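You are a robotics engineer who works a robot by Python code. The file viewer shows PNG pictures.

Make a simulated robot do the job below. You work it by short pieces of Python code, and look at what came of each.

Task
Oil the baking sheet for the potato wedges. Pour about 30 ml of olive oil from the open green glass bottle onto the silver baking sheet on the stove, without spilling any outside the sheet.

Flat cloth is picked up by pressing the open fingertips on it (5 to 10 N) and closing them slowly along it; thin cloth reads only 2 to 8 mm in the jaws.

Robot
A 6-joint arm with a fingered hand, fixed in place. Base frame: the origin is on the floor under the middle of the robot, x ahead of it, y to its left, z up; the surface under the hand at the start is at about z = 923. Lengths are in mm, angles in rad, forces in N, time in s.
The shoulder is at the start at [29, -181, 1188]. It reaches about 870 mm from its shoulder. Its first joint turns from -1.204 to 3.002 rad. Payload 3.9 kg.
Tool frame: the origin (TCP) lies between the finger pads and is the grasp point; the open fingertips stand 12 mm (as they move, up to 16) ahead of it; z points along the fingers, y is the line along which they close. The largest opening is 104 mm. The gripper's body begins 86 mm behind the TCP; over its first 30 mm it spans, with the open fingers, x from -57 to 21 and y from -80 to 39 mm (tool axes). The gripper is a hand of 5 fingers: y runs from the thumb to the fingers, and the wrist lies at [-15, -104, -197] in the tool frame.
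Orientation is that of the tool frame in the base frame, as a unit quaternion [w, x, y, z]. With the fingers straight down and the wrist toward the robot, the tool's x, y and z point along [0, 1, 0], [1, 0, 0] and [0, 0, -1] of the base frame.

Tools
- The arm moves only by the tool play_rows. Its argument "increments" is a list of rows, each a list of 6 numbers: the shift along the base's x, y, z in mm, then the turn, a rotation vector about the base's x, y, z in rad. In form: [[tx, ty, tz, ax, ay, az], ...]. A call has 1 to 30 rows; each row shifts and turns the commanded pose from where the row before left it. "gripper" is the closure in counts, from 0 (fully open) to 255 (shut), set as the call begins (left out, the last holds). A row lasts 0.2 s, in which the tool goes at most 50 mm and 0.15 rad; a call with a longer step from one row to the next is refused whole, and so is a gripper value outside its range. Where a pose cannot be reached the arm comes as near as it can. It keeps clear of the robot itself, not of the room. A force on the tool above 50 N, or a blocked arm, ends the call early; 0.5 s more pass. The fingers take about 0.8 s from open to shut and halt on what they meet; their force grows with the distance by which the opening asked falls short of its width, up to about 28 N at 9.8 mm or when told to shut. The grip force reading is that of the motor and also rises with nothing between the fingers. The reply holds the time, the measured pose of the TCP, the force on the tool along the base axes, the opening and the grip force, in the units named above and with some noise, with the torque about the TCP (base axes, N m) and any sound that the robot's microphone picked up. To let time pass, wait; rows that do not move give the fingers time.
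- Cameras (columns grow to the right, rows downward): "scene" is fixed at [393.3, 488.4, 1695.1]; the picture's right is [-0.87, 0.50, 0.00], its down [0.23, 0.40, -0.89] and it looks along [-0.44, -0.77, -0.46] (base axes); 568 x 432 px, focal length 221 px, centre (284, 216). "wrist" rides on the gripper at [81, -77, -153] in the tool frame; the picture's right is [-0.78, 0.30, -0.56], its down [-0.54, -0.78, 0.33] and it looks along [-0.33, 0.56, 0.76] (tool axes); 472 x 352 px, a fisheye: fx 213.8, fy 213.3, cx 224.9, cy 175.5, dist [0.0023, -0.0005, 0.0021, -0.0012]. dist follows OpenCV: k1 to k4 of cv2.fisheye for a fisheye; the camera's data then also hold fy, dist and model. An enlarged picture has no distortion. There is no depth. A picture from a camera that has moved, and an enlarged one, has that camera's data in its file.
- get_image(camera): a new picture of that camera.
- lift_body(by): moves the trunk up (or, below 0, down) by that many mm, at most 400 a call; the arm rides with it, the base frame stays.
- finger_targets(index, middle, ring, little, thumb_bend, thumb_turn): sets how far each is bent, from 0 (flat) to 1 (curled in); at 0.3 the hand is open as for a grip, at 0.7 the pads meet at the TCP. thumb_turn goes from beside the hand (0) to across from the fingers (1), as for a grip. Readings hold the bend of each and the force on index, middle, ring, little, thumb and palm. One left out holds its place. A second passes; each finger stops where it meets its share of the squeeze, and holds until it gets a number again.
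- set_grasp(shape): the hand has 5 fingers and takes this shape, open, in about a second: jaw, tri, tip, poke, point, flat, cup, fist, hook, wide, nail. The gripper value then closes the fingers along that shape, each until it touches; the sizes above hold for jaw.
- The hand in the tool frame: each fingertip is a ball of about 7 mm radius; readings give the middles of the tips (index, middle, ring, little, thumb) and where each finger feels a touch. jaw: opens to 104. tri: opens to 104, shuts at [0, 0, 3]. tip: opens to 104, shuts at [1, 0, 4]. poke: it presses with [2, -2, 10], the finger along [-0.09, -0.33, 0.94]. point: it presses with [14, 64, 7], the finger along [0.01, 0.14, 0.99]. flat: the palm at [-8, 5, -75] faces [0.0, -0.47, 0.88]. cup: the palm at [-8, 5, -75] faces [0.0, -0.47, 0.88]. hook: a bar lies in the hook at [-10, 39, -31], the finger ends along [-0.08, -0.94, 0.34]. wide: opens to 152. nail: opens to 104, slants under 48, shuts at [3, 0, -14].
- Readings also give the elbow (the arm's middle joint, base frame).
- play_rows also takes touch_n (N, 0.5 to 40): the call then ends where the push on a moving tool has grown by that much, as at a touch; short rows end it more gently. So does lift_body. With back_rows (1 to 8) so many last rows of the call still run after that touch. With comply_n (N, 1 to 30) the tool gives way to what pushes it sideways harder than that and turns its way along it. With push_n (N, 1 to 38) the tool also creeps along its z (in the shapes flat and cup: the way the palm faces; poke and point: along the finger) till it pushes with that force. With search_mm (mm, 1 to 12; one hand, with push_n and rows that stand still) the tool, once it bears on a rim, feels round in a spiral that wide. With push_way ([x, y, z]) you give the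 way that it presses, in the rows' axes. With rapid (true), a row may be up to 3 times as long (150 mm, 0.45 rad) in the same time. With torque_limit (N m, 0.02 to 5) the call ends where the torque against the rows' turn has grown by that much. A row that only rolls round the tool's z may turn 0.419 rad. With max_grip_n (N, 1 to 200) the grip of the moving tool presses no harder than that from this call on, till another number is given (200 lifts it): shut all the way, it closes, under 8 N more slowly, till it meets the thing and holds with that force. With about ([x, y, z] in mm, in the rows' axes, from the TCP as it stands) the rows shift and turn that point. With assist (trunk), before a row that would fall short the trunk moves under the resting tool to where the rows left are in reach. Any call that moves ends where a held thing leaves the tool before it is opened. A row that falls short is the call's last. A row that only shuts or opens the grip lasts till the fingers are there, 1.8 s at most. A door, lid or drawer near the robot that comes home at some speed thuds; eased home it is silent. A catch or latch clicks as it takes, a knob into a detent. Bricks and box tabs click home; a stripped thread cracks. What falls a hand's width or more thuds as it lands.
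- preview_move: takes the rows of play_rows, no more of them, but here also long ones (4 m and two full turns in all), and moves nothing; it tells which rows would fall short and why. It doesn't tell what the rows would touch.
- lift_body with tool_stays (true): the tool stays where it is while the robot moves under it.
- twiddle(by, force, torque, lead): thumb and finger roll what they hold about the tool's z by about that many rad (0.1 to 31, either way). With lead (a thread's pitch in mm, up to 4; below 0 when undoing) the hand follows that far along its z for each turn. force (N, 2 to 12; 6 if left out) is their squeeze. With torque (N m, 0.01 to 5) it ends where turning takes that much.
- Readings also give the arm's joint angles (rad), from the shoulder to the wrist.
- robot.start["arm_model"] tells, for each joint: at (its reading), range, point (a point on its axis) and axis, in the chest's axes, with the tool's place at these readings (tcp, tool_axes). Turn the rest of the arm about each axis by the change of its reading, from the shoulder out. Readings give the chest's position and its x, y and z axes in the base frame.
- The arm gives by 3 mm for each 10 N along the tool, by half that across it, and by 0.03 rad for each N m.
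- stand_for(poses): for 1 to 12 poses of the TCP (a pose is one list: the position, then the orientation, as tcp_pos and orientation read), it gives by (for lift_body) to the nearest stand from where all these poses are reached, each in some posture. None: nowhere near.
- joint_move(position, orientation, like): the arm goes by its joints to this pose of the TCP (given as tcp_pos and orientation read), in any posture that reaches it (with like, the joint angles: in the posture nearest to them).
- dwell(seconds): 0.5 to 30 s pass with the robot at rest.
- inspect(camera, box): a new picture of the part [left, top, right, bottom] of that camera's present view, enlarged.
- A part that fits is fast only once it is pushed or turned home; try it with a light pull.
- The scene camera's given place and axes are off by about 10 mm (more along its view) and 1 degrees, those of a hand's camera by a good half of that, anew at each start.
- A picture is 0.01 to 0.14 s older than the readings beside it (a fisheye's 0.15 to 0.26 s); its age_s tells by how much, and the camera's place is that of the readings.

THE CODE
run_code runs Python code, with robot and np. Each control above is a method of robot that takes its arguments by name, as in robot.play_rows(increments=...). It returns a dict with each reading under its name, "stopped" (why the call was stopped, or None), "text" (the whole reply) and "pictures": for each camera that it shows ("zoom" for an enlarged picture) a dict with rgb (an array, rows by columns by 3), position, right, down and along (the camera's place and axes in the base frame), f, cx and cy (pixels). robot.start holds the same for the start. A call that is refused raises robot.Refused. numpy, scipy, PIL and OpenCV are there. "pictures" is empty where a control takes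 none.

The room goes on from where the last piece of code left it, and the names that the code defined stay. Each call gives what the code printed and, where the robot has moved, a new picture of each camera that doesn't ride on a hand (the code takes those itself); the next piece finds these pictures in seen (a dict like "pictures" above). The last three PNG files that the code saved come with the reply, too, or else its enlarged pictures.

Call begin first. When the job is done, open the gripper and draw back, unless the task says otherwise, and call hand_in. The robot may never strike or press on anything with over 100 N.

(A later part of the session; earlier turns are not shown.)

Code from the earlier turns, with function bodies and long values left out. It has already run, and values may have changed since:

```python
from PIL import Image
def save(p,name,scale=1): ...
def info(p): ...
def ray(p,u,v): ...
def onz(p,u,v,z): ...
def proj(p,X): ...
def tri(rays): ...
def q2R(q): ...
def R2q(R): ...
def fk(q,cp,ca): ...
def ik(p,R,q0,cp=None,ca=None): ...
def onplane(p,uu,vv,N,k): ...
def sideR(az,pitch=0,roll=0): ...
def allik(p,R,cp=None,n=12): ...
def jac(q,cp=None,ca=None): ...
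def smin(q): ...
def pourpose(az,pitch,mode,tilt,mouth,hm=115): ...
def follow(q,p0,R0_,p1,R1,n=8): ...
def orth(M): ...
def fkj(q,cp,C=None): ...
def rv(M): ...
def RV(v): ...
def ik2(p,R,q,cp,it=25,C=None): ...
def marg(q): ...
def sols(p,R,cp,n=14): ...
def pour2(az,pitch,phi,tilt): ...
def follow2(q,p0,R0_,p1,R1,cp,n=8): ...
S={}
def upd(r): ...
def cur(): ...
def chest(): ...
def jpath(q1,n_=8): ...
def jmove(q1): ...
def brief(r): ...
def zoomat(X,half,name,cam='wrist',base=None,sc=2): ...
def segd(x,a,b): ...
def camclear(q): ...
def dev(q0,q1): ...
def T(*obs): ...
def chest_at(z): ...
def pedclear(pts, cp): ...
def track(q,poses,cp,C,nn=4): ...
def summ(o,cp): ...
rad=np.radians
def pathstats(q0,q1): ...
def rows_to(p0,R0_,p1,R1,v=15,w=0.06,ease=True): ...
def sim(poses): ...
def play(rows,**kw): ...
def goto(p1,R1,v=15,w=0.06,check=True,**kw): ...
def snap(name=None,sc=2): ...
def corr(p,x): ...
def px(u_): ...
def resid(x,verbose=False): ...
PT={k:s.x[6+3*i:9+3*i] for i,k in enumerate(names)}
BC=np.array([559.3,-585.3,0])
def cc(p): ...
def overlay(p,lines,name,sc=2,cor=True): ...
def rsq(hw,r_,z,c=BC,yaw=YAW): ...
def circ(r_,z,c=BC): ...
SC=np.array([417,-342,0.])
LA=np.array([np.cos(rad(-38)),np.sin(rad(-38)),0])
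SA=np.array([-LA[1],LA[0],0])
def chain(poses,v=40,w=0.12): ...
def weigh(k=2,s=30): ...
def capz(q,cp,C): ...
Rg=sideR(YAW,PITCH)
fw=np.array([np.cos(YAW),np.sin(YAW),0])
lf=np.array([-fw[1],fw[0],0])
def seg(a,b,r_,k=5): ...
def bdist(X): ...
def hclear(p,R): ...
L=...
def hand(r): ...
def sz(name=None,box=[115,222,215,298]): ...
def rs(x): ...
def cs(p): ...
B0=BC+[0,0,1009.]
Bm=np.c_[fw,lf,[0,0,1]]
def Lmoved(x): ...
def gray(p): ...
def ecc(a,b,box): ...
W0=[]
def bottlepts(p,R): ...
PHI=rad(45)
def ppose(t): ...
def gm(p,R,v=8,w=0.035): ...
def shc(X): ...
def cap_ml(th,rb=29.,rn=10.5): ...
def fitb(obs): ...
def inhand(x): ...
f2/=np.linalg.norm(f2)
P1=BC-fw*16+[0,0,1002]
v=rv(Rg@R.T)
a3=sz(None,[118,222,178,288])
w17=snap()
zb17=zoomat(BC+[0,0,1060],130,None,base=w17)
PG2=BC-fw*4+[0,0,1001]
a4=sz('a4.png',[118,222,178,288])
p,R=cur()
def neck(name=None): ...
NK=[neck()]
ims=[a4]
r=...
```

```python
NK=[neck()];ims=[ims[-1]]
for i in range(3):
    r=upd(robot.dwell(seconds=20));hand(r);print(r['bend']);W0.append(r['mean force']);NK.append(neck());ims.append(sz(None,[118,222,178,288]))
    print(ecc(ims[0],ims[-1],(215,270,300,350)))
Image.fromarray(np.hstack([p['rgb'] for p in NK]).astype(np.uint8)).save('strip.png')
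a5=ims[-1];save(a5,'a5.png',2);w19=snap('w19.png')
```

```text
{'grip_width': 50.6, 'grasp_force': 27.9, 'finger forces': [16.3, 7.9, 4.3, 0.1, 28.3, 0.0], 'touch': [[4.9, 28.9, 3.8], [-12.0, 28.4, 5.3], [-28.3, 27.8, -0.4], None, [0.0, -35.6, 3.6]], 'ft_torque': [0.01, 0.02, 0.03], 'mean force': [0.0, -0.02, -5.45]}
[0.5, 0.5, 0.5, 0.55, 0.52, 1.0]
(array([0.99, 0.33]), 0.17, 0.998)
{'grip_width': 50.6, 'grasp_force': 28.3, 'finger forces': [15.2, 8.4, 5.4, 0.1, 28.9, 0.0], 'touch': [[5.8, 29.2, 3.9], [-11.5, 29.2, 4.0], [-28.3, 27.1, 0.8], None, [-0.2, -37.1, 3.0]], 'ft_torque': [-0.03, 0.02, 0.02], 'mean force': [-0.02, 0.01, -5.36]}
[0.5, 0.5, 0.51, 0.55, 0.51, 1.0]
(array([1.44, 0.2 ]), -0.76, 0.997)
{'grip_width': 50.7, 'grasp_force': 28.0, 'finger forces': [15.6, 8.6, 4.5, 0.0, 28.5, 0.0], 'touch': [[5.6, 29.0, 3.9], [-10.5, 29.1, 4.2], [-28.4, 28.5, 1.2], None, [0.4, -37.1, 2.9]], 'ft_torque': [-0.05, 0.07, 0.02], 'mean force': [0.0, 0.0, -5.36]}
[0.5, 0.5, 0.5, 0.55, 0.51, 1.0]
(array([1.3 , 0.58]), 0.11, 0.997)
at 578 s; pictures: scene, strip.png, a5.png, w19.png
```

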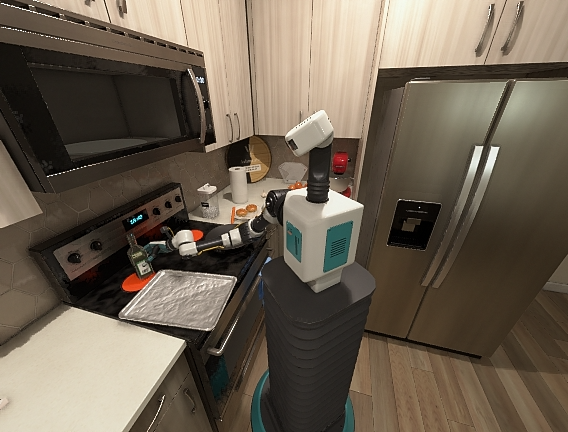

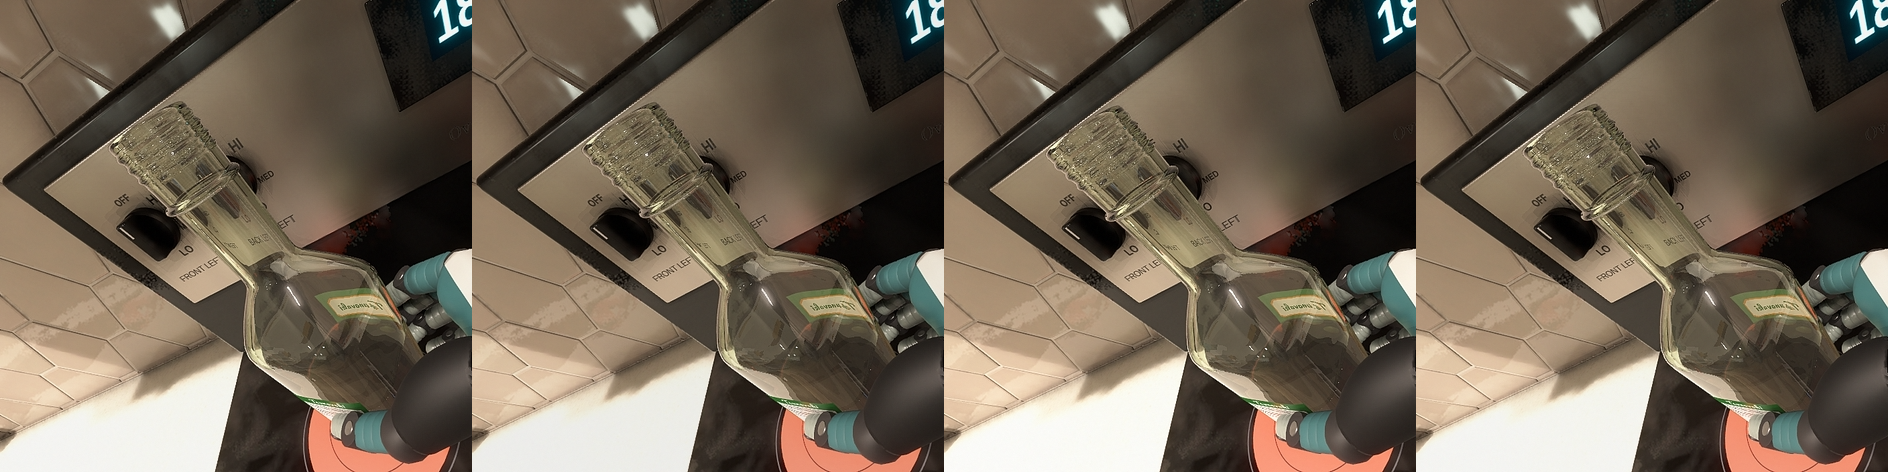

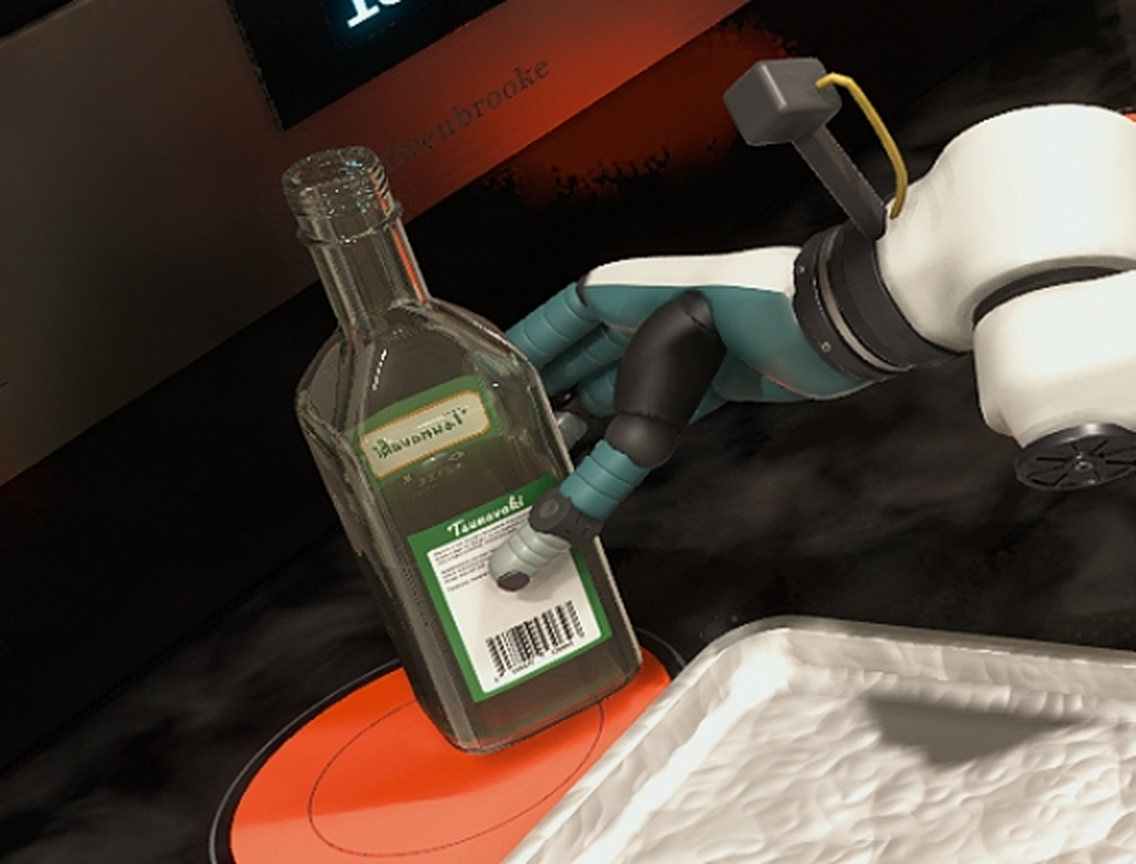

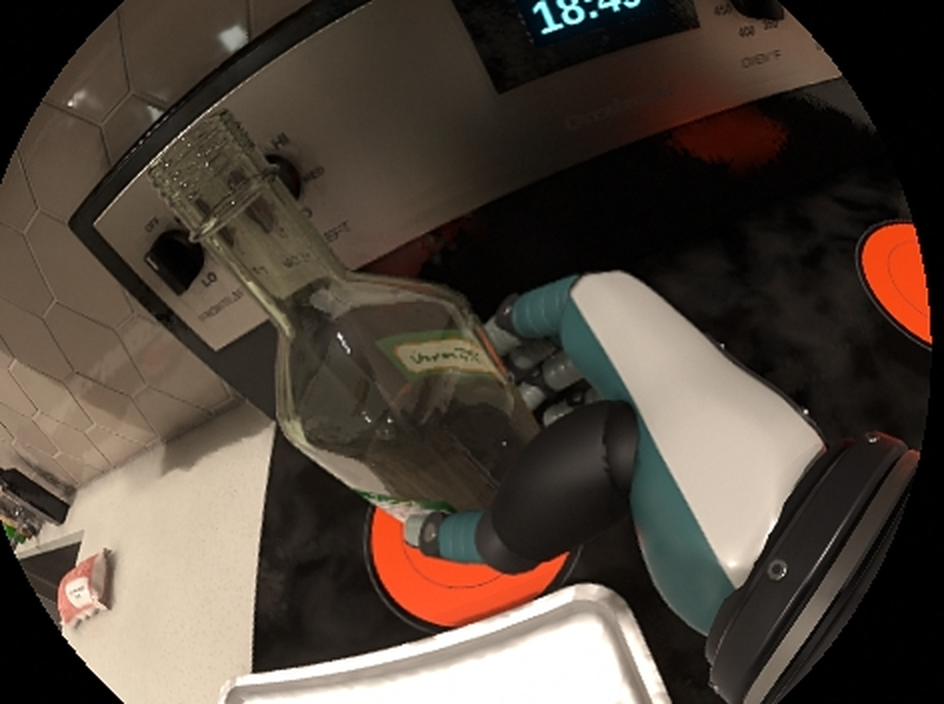

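```python
obs=[(cs(a5),331,169,'mouth'),(cs(a5),349,224,'ring'),(cs(a5),409,536,'TL'),(cs(a5),550,476,'TR'),(cs(a5),473,702,'BL'),(cs(a5),611,636,'BR'),(cc(w19),186,140,'mouth'),(cc(w19),234,204,'ring')]
x,f=fitb(obs);print('shift fw,lf,up',Bm.T@x[:3],'rot deg about fw,lf,up',np.degrees(Bm.T@x[3:]),f.round(1))
RB,PB=inhand(x)
AXT=RB[:,2];MT=PB+RB@(PT['mouth']-B0);BT=PB+RB@(BC+[0,0,923]-B0);PITCH2=-np.arctan2(-AXT[2],AXT[0]);print(AXT,np.degrees(PITCH2),MT,BT)
cp,C=chest();q0=np.array(S['joint angles']);off=fkj(q0,cp,C)[0]-cur()[0]
for az,l,s_ in [(44,5,48),(40,15,50),(35,20,50),(48,10,45)]:
    AZ=rad(az);R85,D=pour2(AZ,PITCH2,PHI,rad(85));MOUTH=SC+LA*l+SA*s_;PU=MOUTH-(R85@MT)*[1,1,0]
    def ppose(t): return PU+[0,0,1075-42*np.clip((t-30)/45,0,1)],pour2(AZ,PITCH2,PHI,rad(t))[0]
    mid=(np.array([490,-490,1075.]),pour2(rad(15),PITCH2,PHI,rad(30))[0])
    poses=[cur(),(cur()[0]+[0,0,55],cur()[1]),mid,ppose(58),ppose(75),ppose(85),ppose(92)]
    o=track(q0,[(a+off,b) for a,b in poses],cp,C,4)
    print(az,PU.round(0),shc(PU+R85@BT),{k:float(v) for k,v in summ(o,cp).items()},[round(x[2]) for x in o[3::4]],[round(capz(x[0],cp,C)) for x in o[3::4]],o[-5][0].round(2),round(bottlepts(*ppose(85))[1][2]))
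```

```text
shift fw,lf,up [-1.727  0.99  12.941] rot deg about fw,lf,up [-0.57   0.594 -2.819] [ 0.   0.3 -0.6 -0.3 -0.5  0.8 -0.3  0.4 -0.7  0.5 -0.3  0.5 -0.5  0.3 -0.5  0.3 -0.2  0.4  0.1  0.2 -0.5  0.1 -0.1  0.7]
[ 0.889 -0.011 -0.458] -27.259100841297816 [130.528  -1.371 -65.37 ] [-69.948   0.959  37.894]
44 [ 448. -453.    0.] [ 142. -131.] {'e': 0.0, 's': 8.0, 'ped': 180.0, 'ez': 1108.0, 'wz': 1088.0, 'q4': 1.93, 'q6': 0.98, 'm': 0.48} [50, 60, 75, 8, 43, 49, 52] [1008, 1058, 1059, 1029, 994, 982, 973] [-0.42  0.81  0.    1.83 -0.98 -0.58  1.58] 1044
40 [ 447. -457.    0.] [ 139. -138.] {'e': 0.0, 's': 23.0, 'ped': 174.0, 'ez': 1103.0, 'wz': 1088.0, 'q4': 1.93, 'q6': 0.98, 'm': 0.58} [50, 60, 75, 23, 50, 56, 58] [1008, 1058, 1059, 1024, 995, 983, 974] [-0.38  0.74  0.    1.85 -0.93 -0.64  1.47] 1044
35 [ 438. -458.    0.] [ 127. -148.] {'e': 0.0, 's': 33.0, 'ped': 163.0, 'ez': 1088.0, 'wz': 1088.0, 'q4': 1.98, 'q6': 0.98, 'm': 0.54} [50, 60, 75, 33, 61, 66, 67] [1008, 1058, 1059, 1024, 995, 984, 975] [-0.36  0.67  0.    1.88 -0.92 -0.73  1.38] 1044
48 [ 460. -458.    0.] [ 159. -124.] {'e': 0.0, 's': 9.0, 'ped': 180.0, 'ez': 1108.0, 'wz': 1088.0, 'q4': 1.91, 'q6': 0.98, 'm': 0.51} [50, 60, 75, 9, 35, 41, 46] [1008, 1058, 1059, 1033, 994, 983, 974] [-0.41  0.88  0.    1.77 -1.05 -0.49  1.72] 1044
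at 578 s; pictures: none, as the robot has not moved
```

```python
AZ=rad(35);R85,D=pour2(AZ,PITCH2,PHI,rad(85));MOUTH=SC+LA*35+SA*52;PU=MOUTH-(R85@MT)*[1,1,0]
def ppose(t): return PU+[0,0,1075-42*np.clip((t-30)/45,0,1)],pour2(AZ,PITCH2,PHI,rad(t))[0]
mid=(np.array([490,-490,1075.]),pour2(rad(10),PITCH2,PHI,rad(25))[0])
mid2=(PU+[5,0,1058],pour2(rad(20),PITCH2,PHI,rad(50))[0])
poses=[cur(),(cur()[0]+[0,0,55],cur()[1]),mid,mid2,ppose(66),ppose(75),ppose(85),ppose(92)]
o=track(q0,[(a+off,b) for a,b in poses],cp,C,4)
print(PU.round(0),shc(PU+R85@BT),{k:float(v) for k,v in summ(o,cp).items()},[round(x[2]) for x in o[3::4]],[round(capz(x[0],cp,C)) for x in o[3::4]])
NK=[neck()]
for pp in poses[1:4]:
    gm(*pp,v=7,w=0.025);NK.append(neck())
Image.fromarray(np.hstack([p['rgb'] for p in NK]).astype(np.uint8)).save('strip.png')
sz('z9.png',[130,215,250,320]);
```

```text
[ 451. -466.    0.] [ 142. -146.] {'e': 0.0, 's': 50.0, 'ped': 162.0, 'ez': 1084.0, 'wz': 1088.0, 'q4': 1.98, 'q6': 1.04, 'm': 0.53} [50, 60, 83, 76, 53, 62, 65, 66] [1008, 1058, 1059, 1038, 1011, 995, 985, 975]
sim {'e': 0.0, 's': 50.0, 'ped': 181.0, 'ez': 1114.0, 'wz': 1097.0, 'q4': 1.44, 'q6': 0.46, 'm': 1.06, 'hand_z': 983, 'bottle': 65} [ 0.07  0.88  0.    1.44  0.25 -0.46  1.94]
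t 580.2 tcp [555.8, -586.5, 1071.0] q [0.072, 0.878, 0.0, 1.438, 0.251, -0.457, 1.939] elbow [56.3, -434.0, 1141.0] F [0.0, -0.3, -5.7] w 50.6 stopped None
{'grip_width': 50.6, 'grasp_force': 27.6, 'finger forces': [15.6, 8.6, 4.5, 0.0, 28.4, 0.0], 'touch': [[5.0, 28.6, 3.6], [-11.7, 28.7, 4.1], [-27.4, 28.1, -0.3], None, [-0.6, -37.7, 2.7]], 'ft_torque': [-0.03, -0.01, 0.01], 'mean force': None}
sim {'e': 0.0, 's': 61.0, 'ped': 172.0, 'ez': 1095.0, 'wz': 1153.0, 'q4': 1.91, 'q6': 1.04, 'm': 0.61, 'hand_z': 1039, 'bottle': 16} [-0.1   0.71  0.    1.91 -0.32 -1.04  1.94]
t 585.3 tcp [488.4, -489.9, 1075.0] q [-0.117, 0.716, 0.0, 1.902, -0.326, -1.025, 1.963] elbow [9.7, -398.7, 1098.8] F [0.2, -0.7, -4.5] w 52.0 stopped None
{'grip_width': 52.0, 'grasp_force': 27.8, 'finger forces': [14.3, 7.7, 4.7, 0.0, 28.3, 0.0], 'touch': [[7.5, 28.6, 3.8], [-12.3, 27.8, 3.6], [-27.9, 27.5, -0.5], None, [-0.1, -36.9, 2.8]], 'ft_torque': [-0.02, 0.03, 0.02], 'mean force': None}
sim {'e': 0.0, 's': 78.0, 'ped': 165.0, 'ez': 1090.0, 'wz': 1153.0, 'q4': 1.98, 'q6': 1.02, 'm': 0.54, 'hand_z': 1014, 'bottle': 58} [-0.22  0.66  0.    1.98 -0.49 -1.    1.58]
t 590.1 tcp [456.2, -465.0, 1056.1] q [-0.215, 0.649, 0.0, 1.974, -0.504, -1.002, 1.574] elbow [-16.4, -382.1, 1086.3] F [0.8, 0.1, -6.2] w 51.5 stopped None
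{'grip_width': 51.5, 'grasp_force': 27.7, 'finger forces': [15.1, 7.4, 3.8, 0.0, 29.0, 0.1], 'touch': [[6.5, 28.1, 4.4], [-10.6, 27.6, 3.9], [-28.4, 27.5, 0.7], None, [-0.1, -36.8, 2.4]], 'ft_torque': [0.04, 0.01, -0.03], 'mean force': None}
at 590 s; pictures: scene, strip.png, z9.png
```

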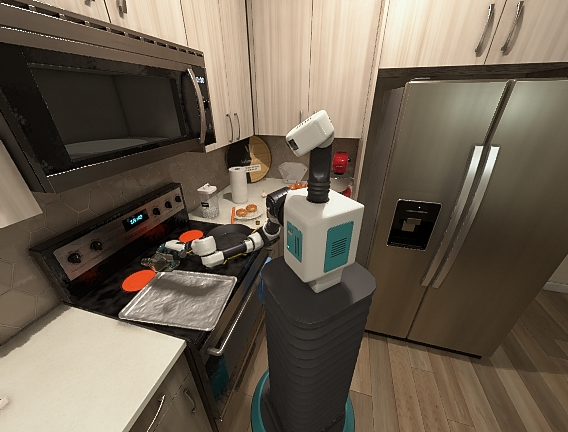

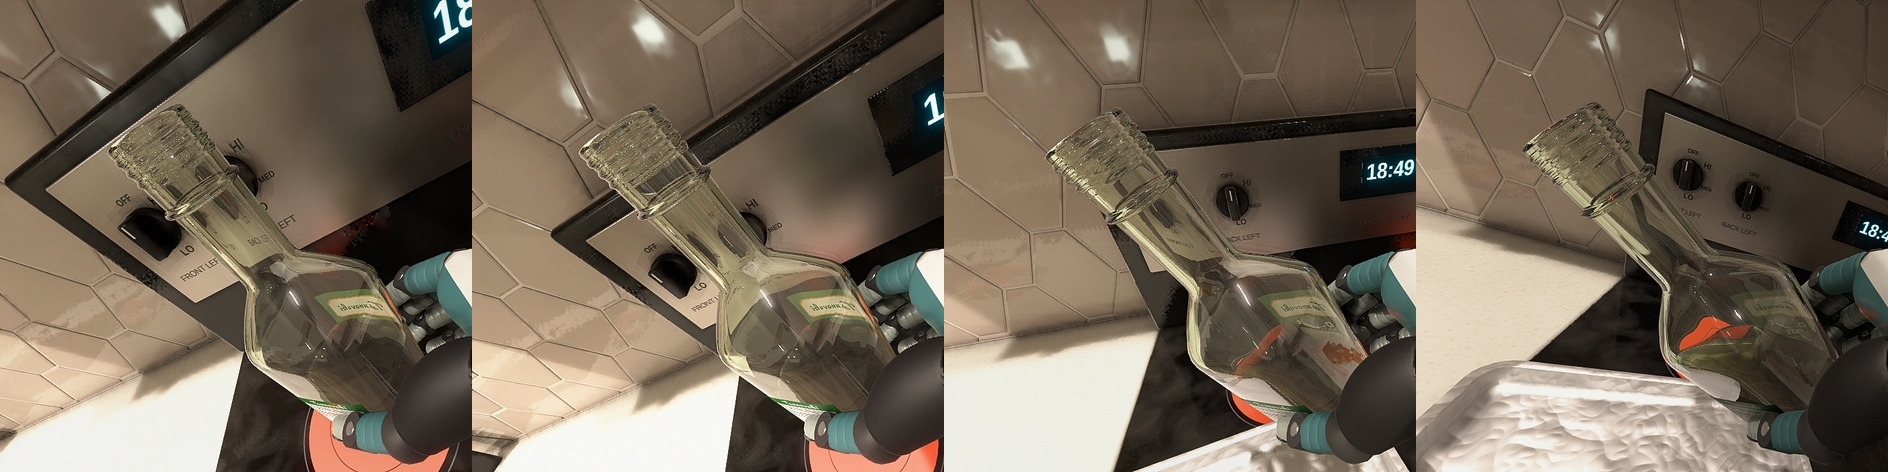

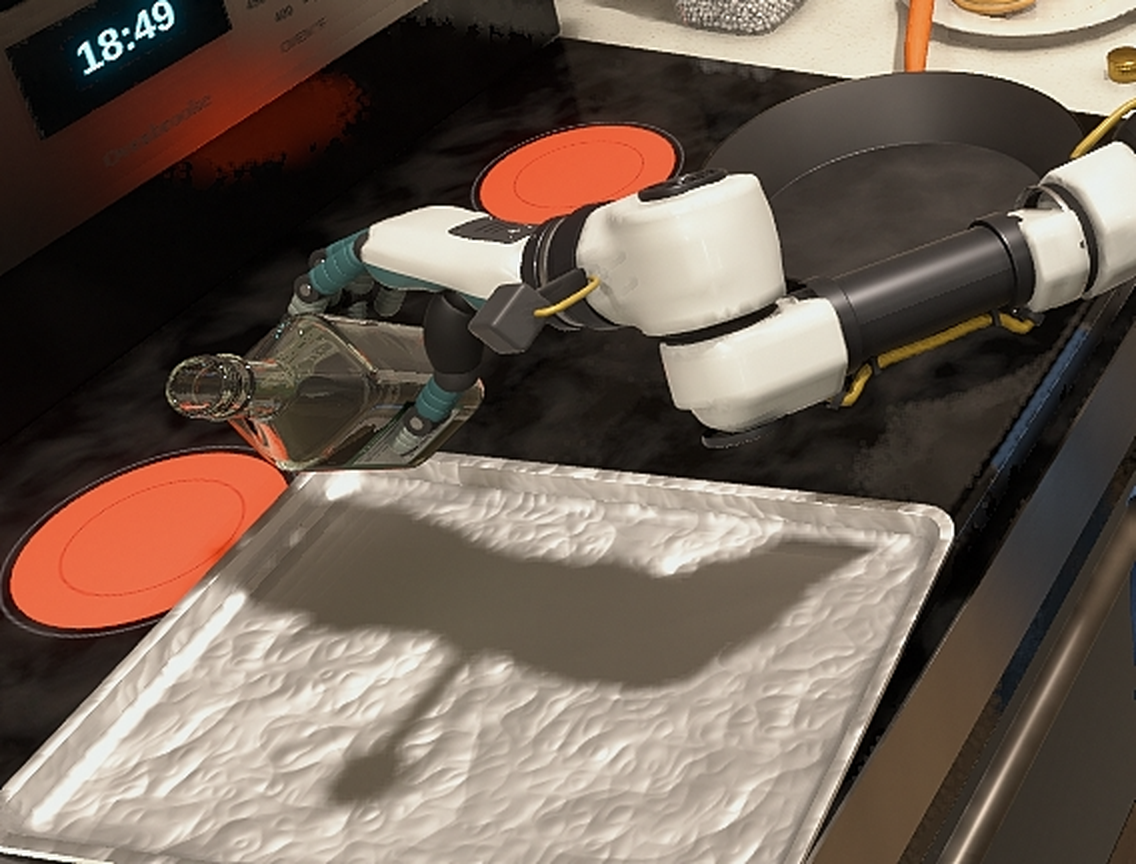

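```python
gm(*ppose(66),v=6,w=0.02)
r=upd(robot.dwell(seconds=3))
def state():
    p,R=cur();a=R@AXT;m=p+R@MT;return round(float(np.degrees(np.arccos(a[2]))),2),m.round(0),shc(m)
print(state())
def Lnow():
    xx=np.r_[cur()[0]+cur()[1]@PB-B0,rv(cur()[1]@RB)];m=cur()[0]+cur()[1]@MT
    return Lmoved(xx)[:3]+[(np.array([m,[m[0],m[1],926]]),(255,0,0)),(circ(20,926,m*[1,1,0]),(255,0,0)),(np.array([SC+LA*a_*195+SA*b_*140+[0,0,946] for a_,b_ in[(1,1),(1,-1),(-1,-1),(-1,1),(1,1)]]),(0,0,255))]
a6=sz(None,[120,235,240,335]);overlay(cs(a6),Lnow(),'o1.png',cor=False)
w20=snap();overlay(w20,Lnow()[:-1],'o2.png')
n6=neck();save(n6,'n6.png',2)
```

```text
sim {'e': 0.0, 's': 54.0, 'ped': 163.0, 'ez': 1087.0, 'wz': 1127.0, 'q4': 1.98, 'q6': 1.01, 'm': 0.54, 'hand_z': 991, 'bottle': 98} [-0.38  0.82  0.    1.91 -0.64 -0.73  1.6 ]
t 594.8 tcp [449.5, -465.5, 1043.1] q [-0.38, 0.824, 0.0, 1.915, -0.637, -0.737, 1.6] elbow [-46.2, -423.6, 1126.7] F [-0.1, 0.0, -5.6] w 51.3 stopped None
{'grip_width': 51.3, 'grasp_force': 27.4, 'finger forces': [14.9, 7.4, 4.1, 0.0, 29.7, 0.1], 'touch': [[6.1, 27.6, 2.8], [-10.4, 27.7, 3.5], [-28.5, 29.0, -0.3], None, [0.1, -36.6, 3.5]], 'ft_torque': [0.01, 0.0, -0.01], 'mean force': None}
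(66.15, array([ 473., -334., 1101.]), array([39., 41.]))
at 598 s; pictures: scene, o1.png, o2.png, n6.png
```

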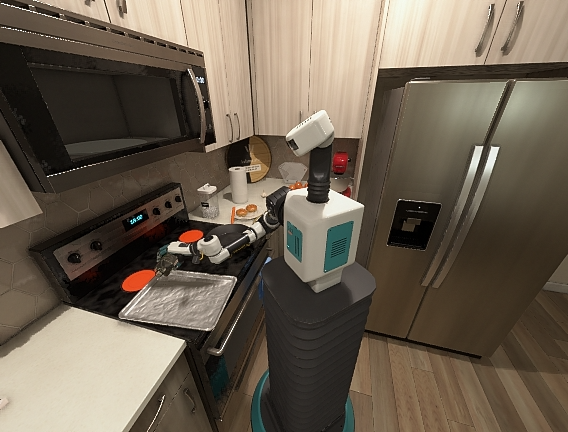

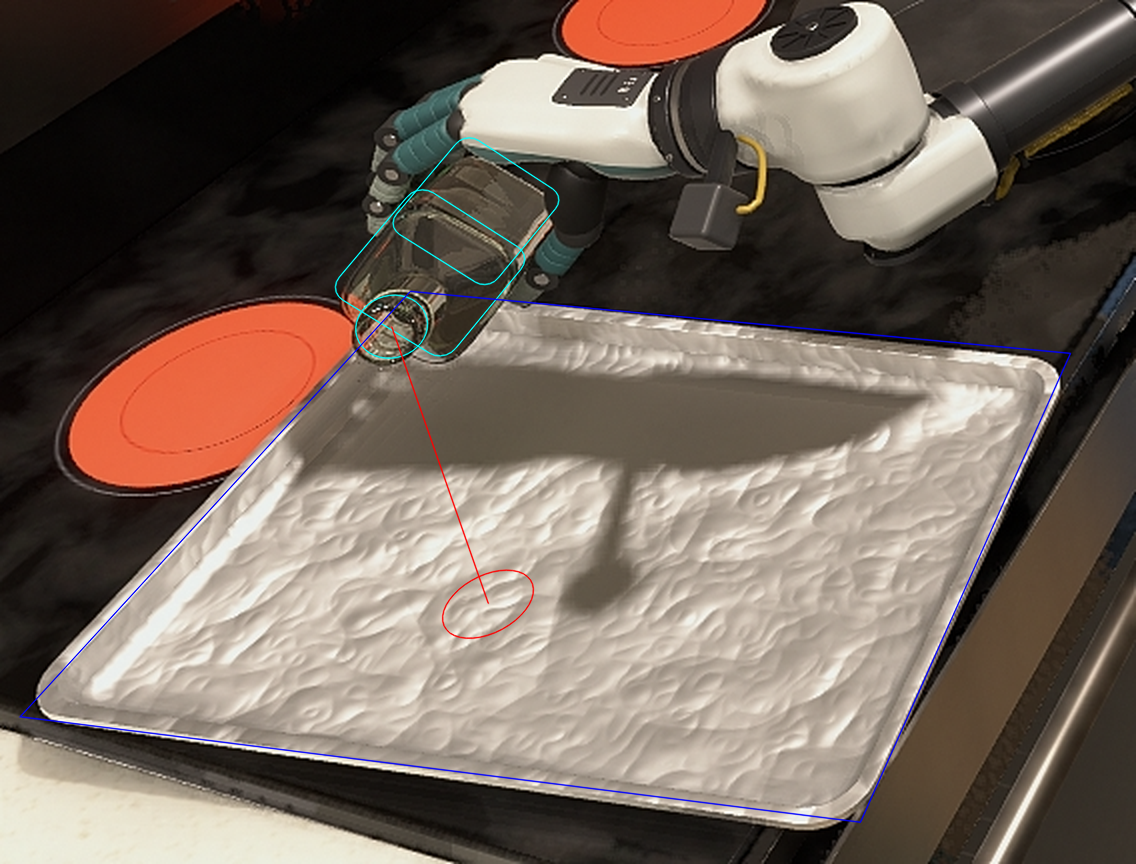

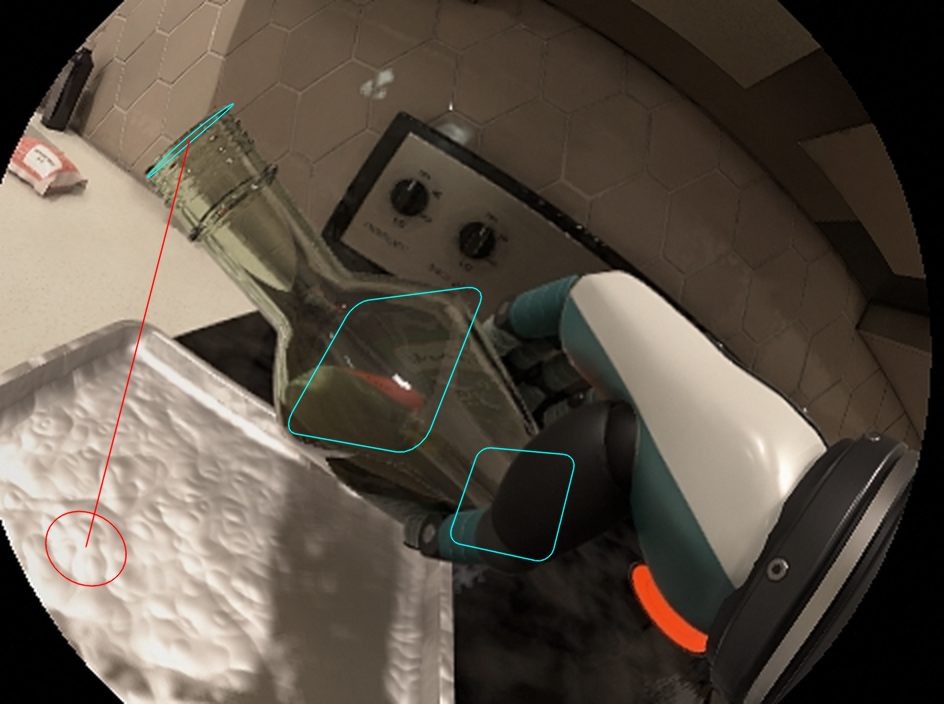

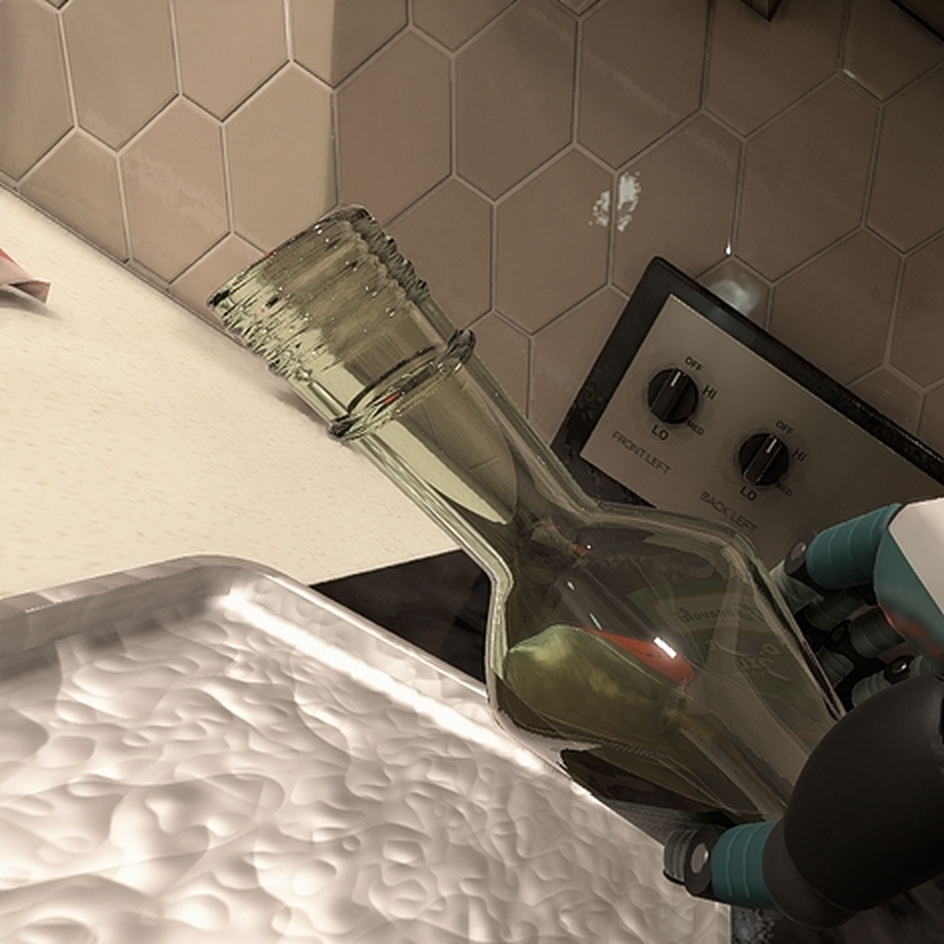

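```python
gm(*ppose(75),v=4,w=0.012)
upd(robot.dwell(seconds=2));print(state())
NK=[neck()]
B75=weigh(3);hand(S);NK.append(neck());print(state())
save(NK[0],'n6.png',2);save(NK[1],'n7.png',2)
```

```text
sim {'e': 0.0, 's': 53.0, 'ped': 173.0, 'ez': 1105.0, 'wz': 1110.0, 'q4': 1.92, 'q6': 0.74, 'm': 0.6, 'hand_z': 980, 'bottle': 112} [-0.33  0.72  0.    1.86 -0.76 -0.71  1.46]
t 601.2 tcp [450.1, -465.2, 1032.5] q [-0.333, 0.716, 0.0, 1.866, -0.757, -0.707, 1.447] elbow [-41.4, -398.0, 1103.8] F [-0.2, 0.4, -5.2] w 51.4 stopped None
{'grip_width': 51.4, 'grasp_force': 28.0, 'finger forces': [14.8, 6.9, 3.8, 0.0, 28.8, 0.0], 'touch': [[6.3, 27.7, 4.5], [-11.2, 28.0, 3.7], [-28.7, 26.4, 1.1], None, [1.3, -37.1, 2.4]], 'ft_torque': [0.0, 0.03, 0.0], 'mean force': None}
(75.39, array([ 475., -326., 1068.]), array([36., 48.]))
t 693.2 Fz [-5.34 -5.41 -5.44] mean [-0.01  -0.01  -5.397]
{'grip_width': 51.3, 'grasp_force': 28.0, 'finger forces': [15.5, 7.0, 3.5, 0.1, 29.4, 0.0], 'touch': [[5.9, 26.8, 4.0], [-10.6, 28.4, 4.6], [-27.5, 26.9, 0.5], None, [0.2, -37.2, 3.2]], 'ft_torque': [-0.02, -0.02, -0.01], 'mean force': [-0.05, -0.01, -5.44]}
(75.39, array([ 475., -326., 1068.]), array([36., 48.]))
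at 693 s; pictures: scene, n6.png, n7.png
```

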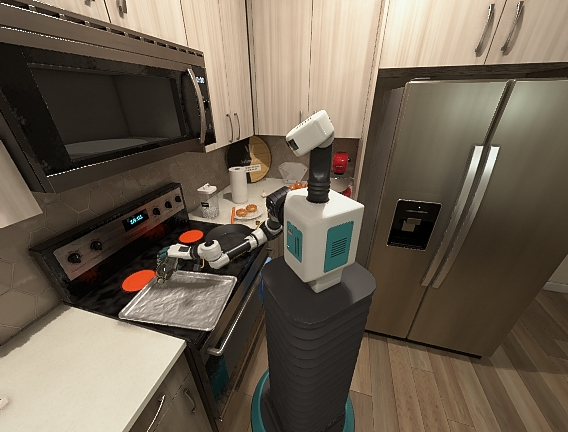

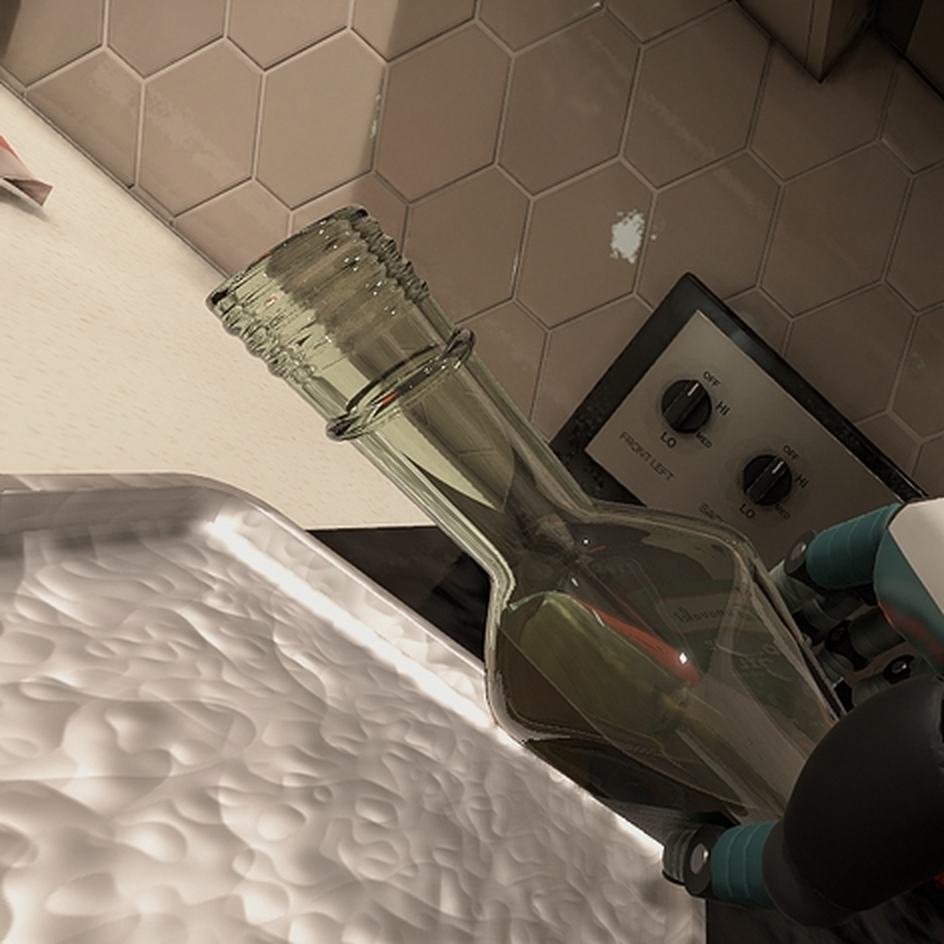

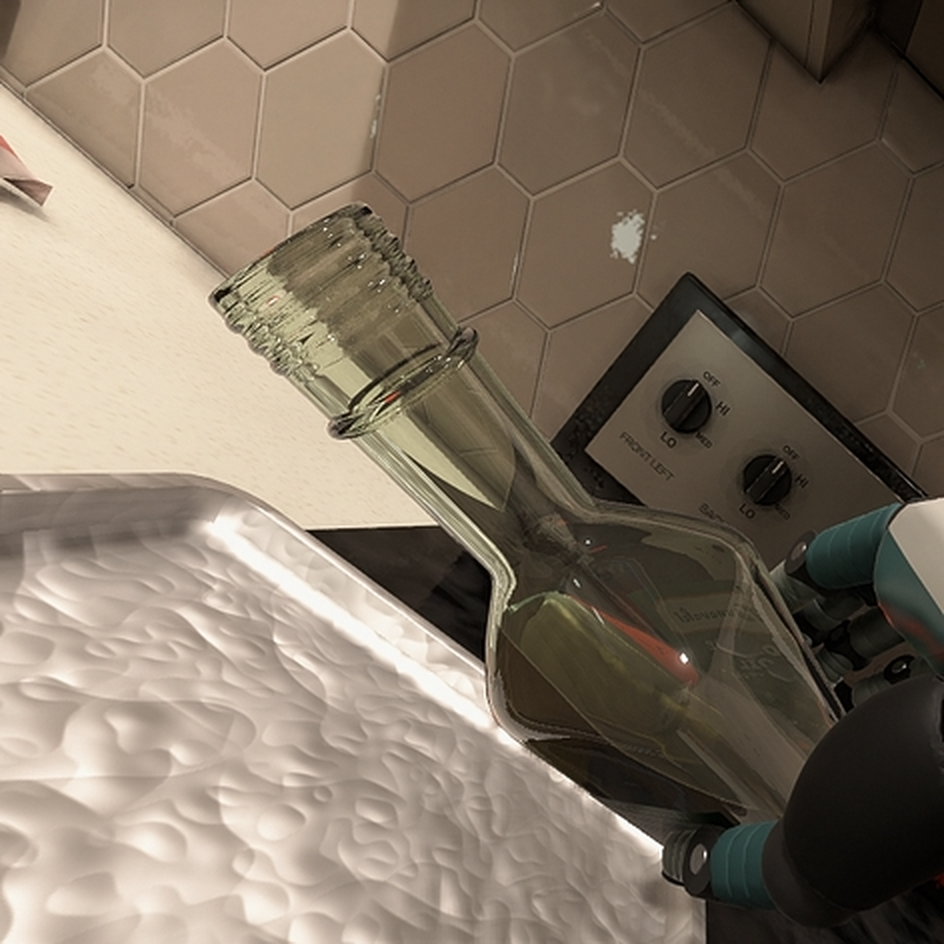

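```python
KAX=np.cross([0,0,1.],D);TC=75.0
def tilt(deg,rate=0.3,hold=0):
    global TC
    N=max(1,int(np.ceil(abs(deg)/rate)));rows=[[0,0,0]+(KAX*rad(deg)/N).tolist()]*N+[[0]*6]*hold
    r=upd(robot.play_rows(increments=rows));TC+=deg
    print('t',r['time_s'],'cmd',round(TC,2),'meas',state(),'F',r.get('mean force'),r['stopped']);return r
def mouthpic():
    return robot.inspect(camera='wrist',box=[30,30,230,290])['pictures']['zoom']
def strip(ps,name,crop=None,sc=1):
    a=np.hstack([p['rgb'] if crop is None else p['rgb'][crop[1]:crop[3],crop[0]:crop[2]] for p in ps]).astype(np.uint8)
    im=Image.fromarray(a)
    if sc!=1:im=im.resize((int(im.width*sc),int(im.height*sc)),Image.LANCZOS)
    im.save(name)
ps=[]
for d_ in (2,1.5,1):
    tilt(d_,0.3,8);ps.append(mouthpic())
strip(ps,'strip.png',sc=1.4)
```

```text
t 696.3 cmd 77.0 meas (77.38, array([ 477., -325., 1064.]), array([37., 50.])) F [0.07, 0.14, -5.37] None
t 699.0 cmd 78.5 meas (78.87, array([ 477., -324., 1060.]), array([37., 51.])) F [-0.1, -0.03, -5.35] None
t 701.5 cmd 79.5 meas (79.63, array([ 477., -324., 1059.]), array([36., 51.])) F [-0.02, 0.1, -5.29] None
at 702 s; pictures: scene, strip.png
```

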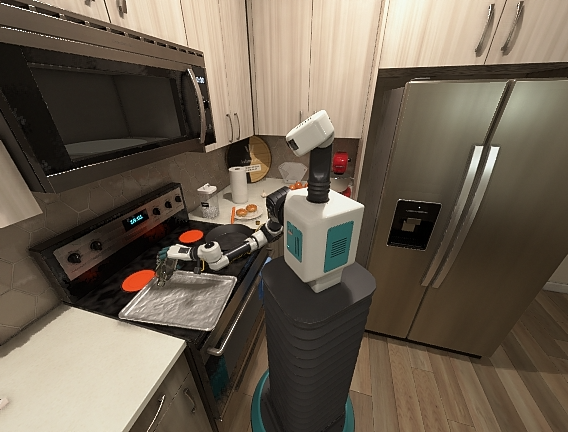

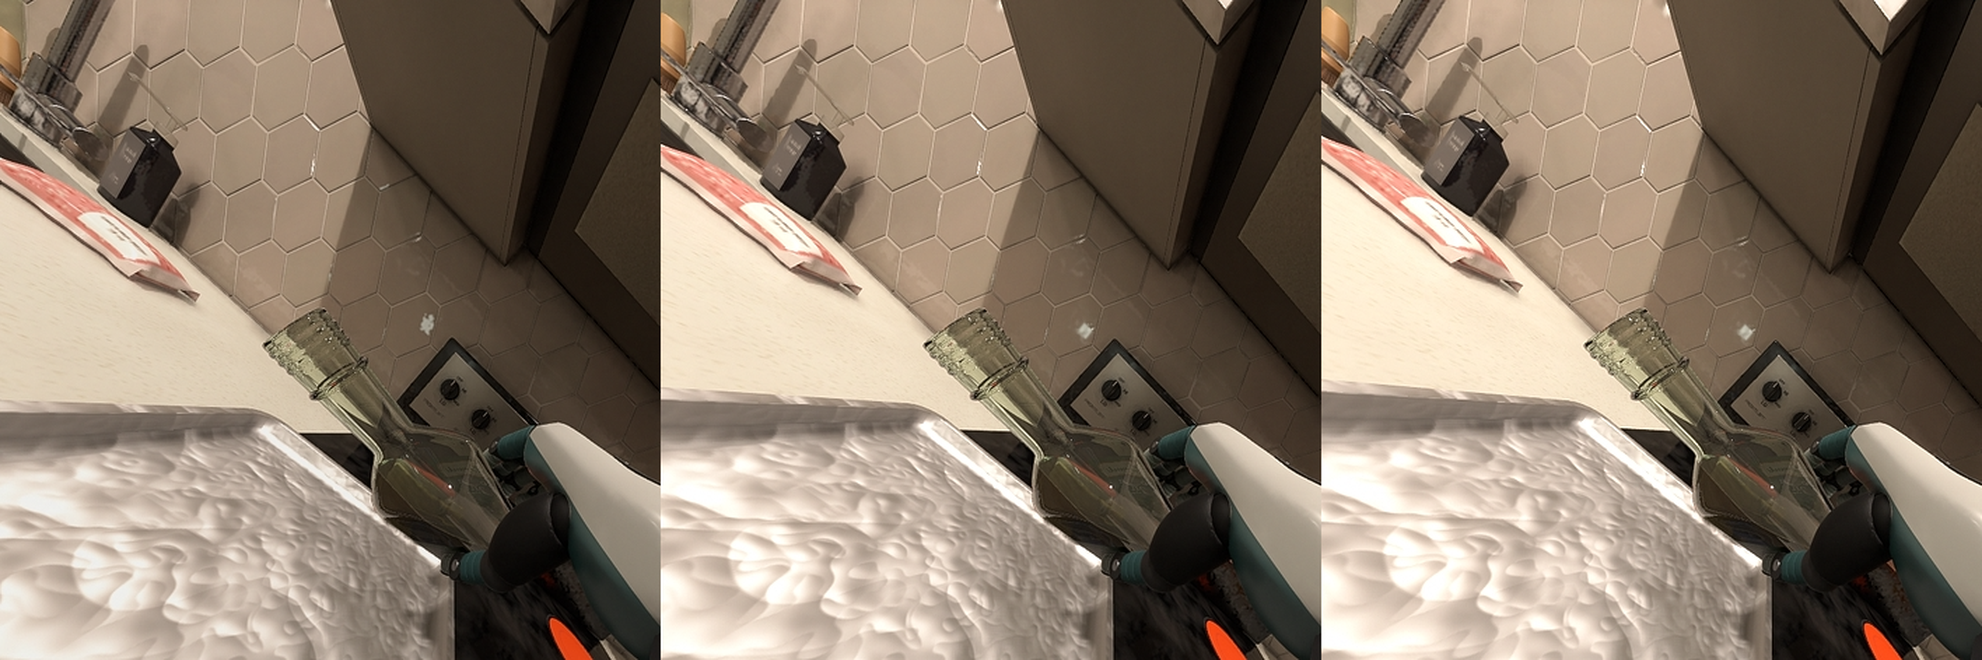

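```python
def mouthpic():
    return robot.inspect(camera='wrist',box=[60,55,200,215])['pictures']['zoom']
ps=[mouthpic()]
for d_ in (0.8,0.8):
    tilt(d_,0.2,10);ps.append(mouthpic())
strip(ps,'strip.png',sc=1.4)
sz('z9.png',[140,255,200,310]);
```

```text
t 704.4 cmd 80.3 meas (80.79, array([ 475., -324., 1056.]), array([35., 50.])) F [0.15, 0.07, -5.39] None
t 707.3 cmd 81.1 meas (81.32, array([ 477., -323., 1054.]), array([36., 52.])) F [-0.12, -0.08, -5.5] None
at 707 s; pictures: scene, strip.png, z9.png
```

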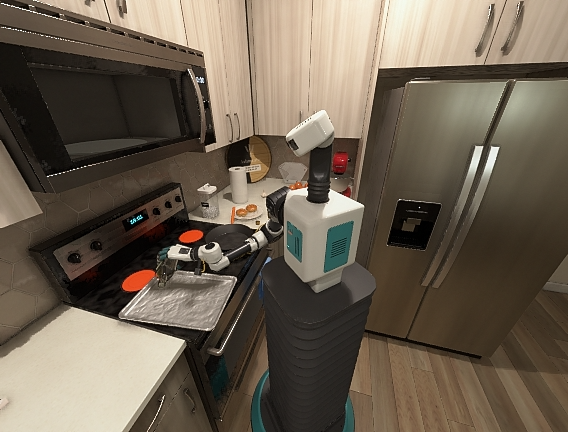

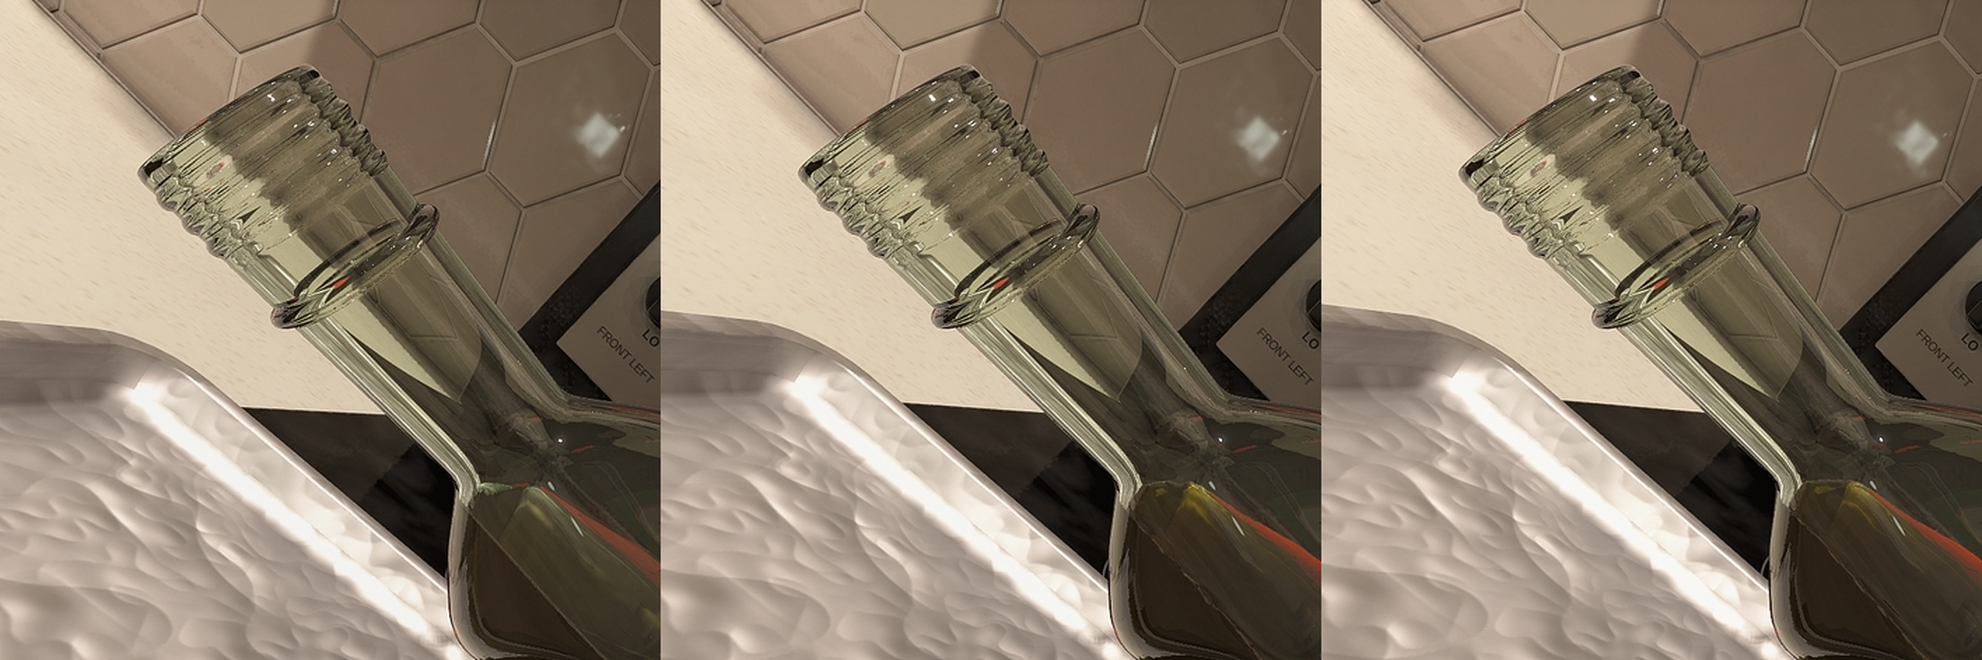

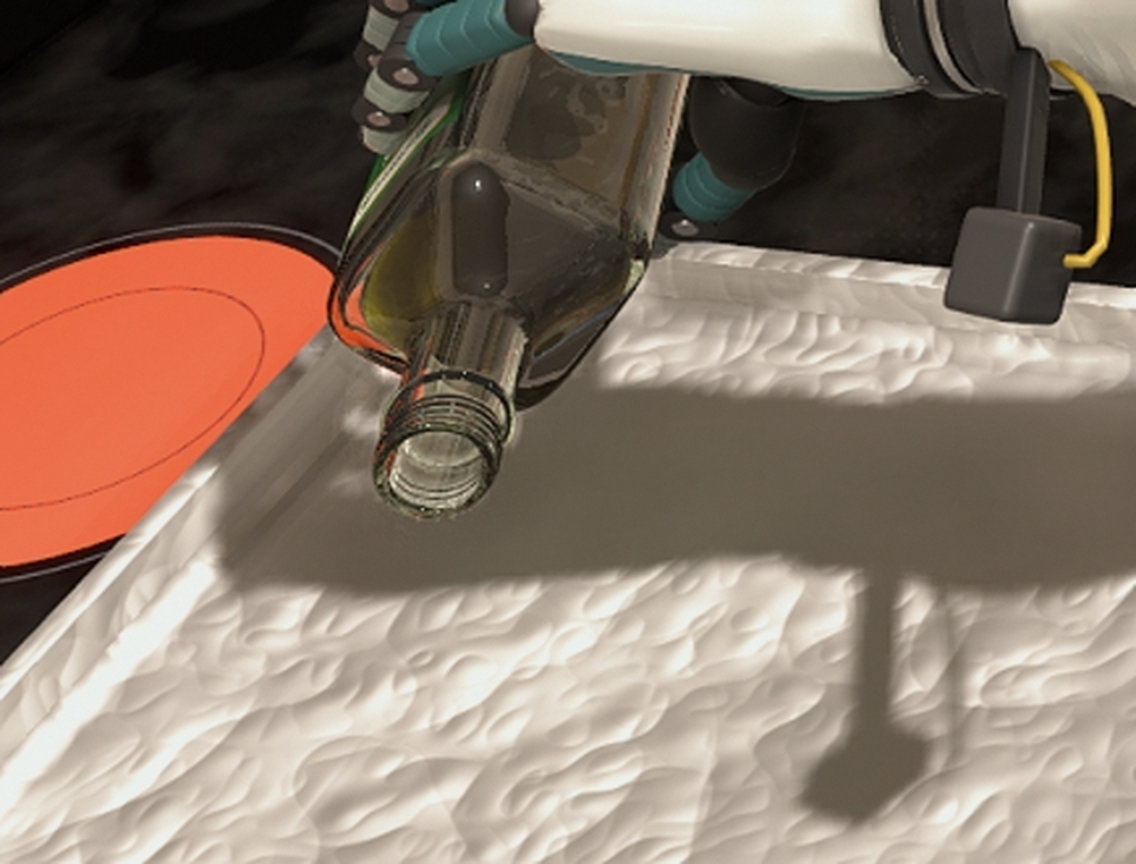

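```python
def spic():return sz(None,[140,262,200,317])
ps=[];ss=[]
for d_ in (0.6,0.6):
    tilt(d_,0.2,12);ps.append(mouthpic());ss.append(spic())
strip(ps,'strip.png',sc=1.4);strip(ss,'strip2.png',sc=1.2)
```

```text
t 710.4 cmd 81.7 meas (82.39, array([ 478., -323., 1052.]), array([36., 52.])) F [0.12, 0.12, -5.34] None
t 713.5 cmd 82.3 meas (82.81, array([ 477., -323., 1051.]), array([36., 52.])) F [-0.21, -0.04, -5.27] None
at 714 s; pictures: scene, strip.png, strip2.png
```

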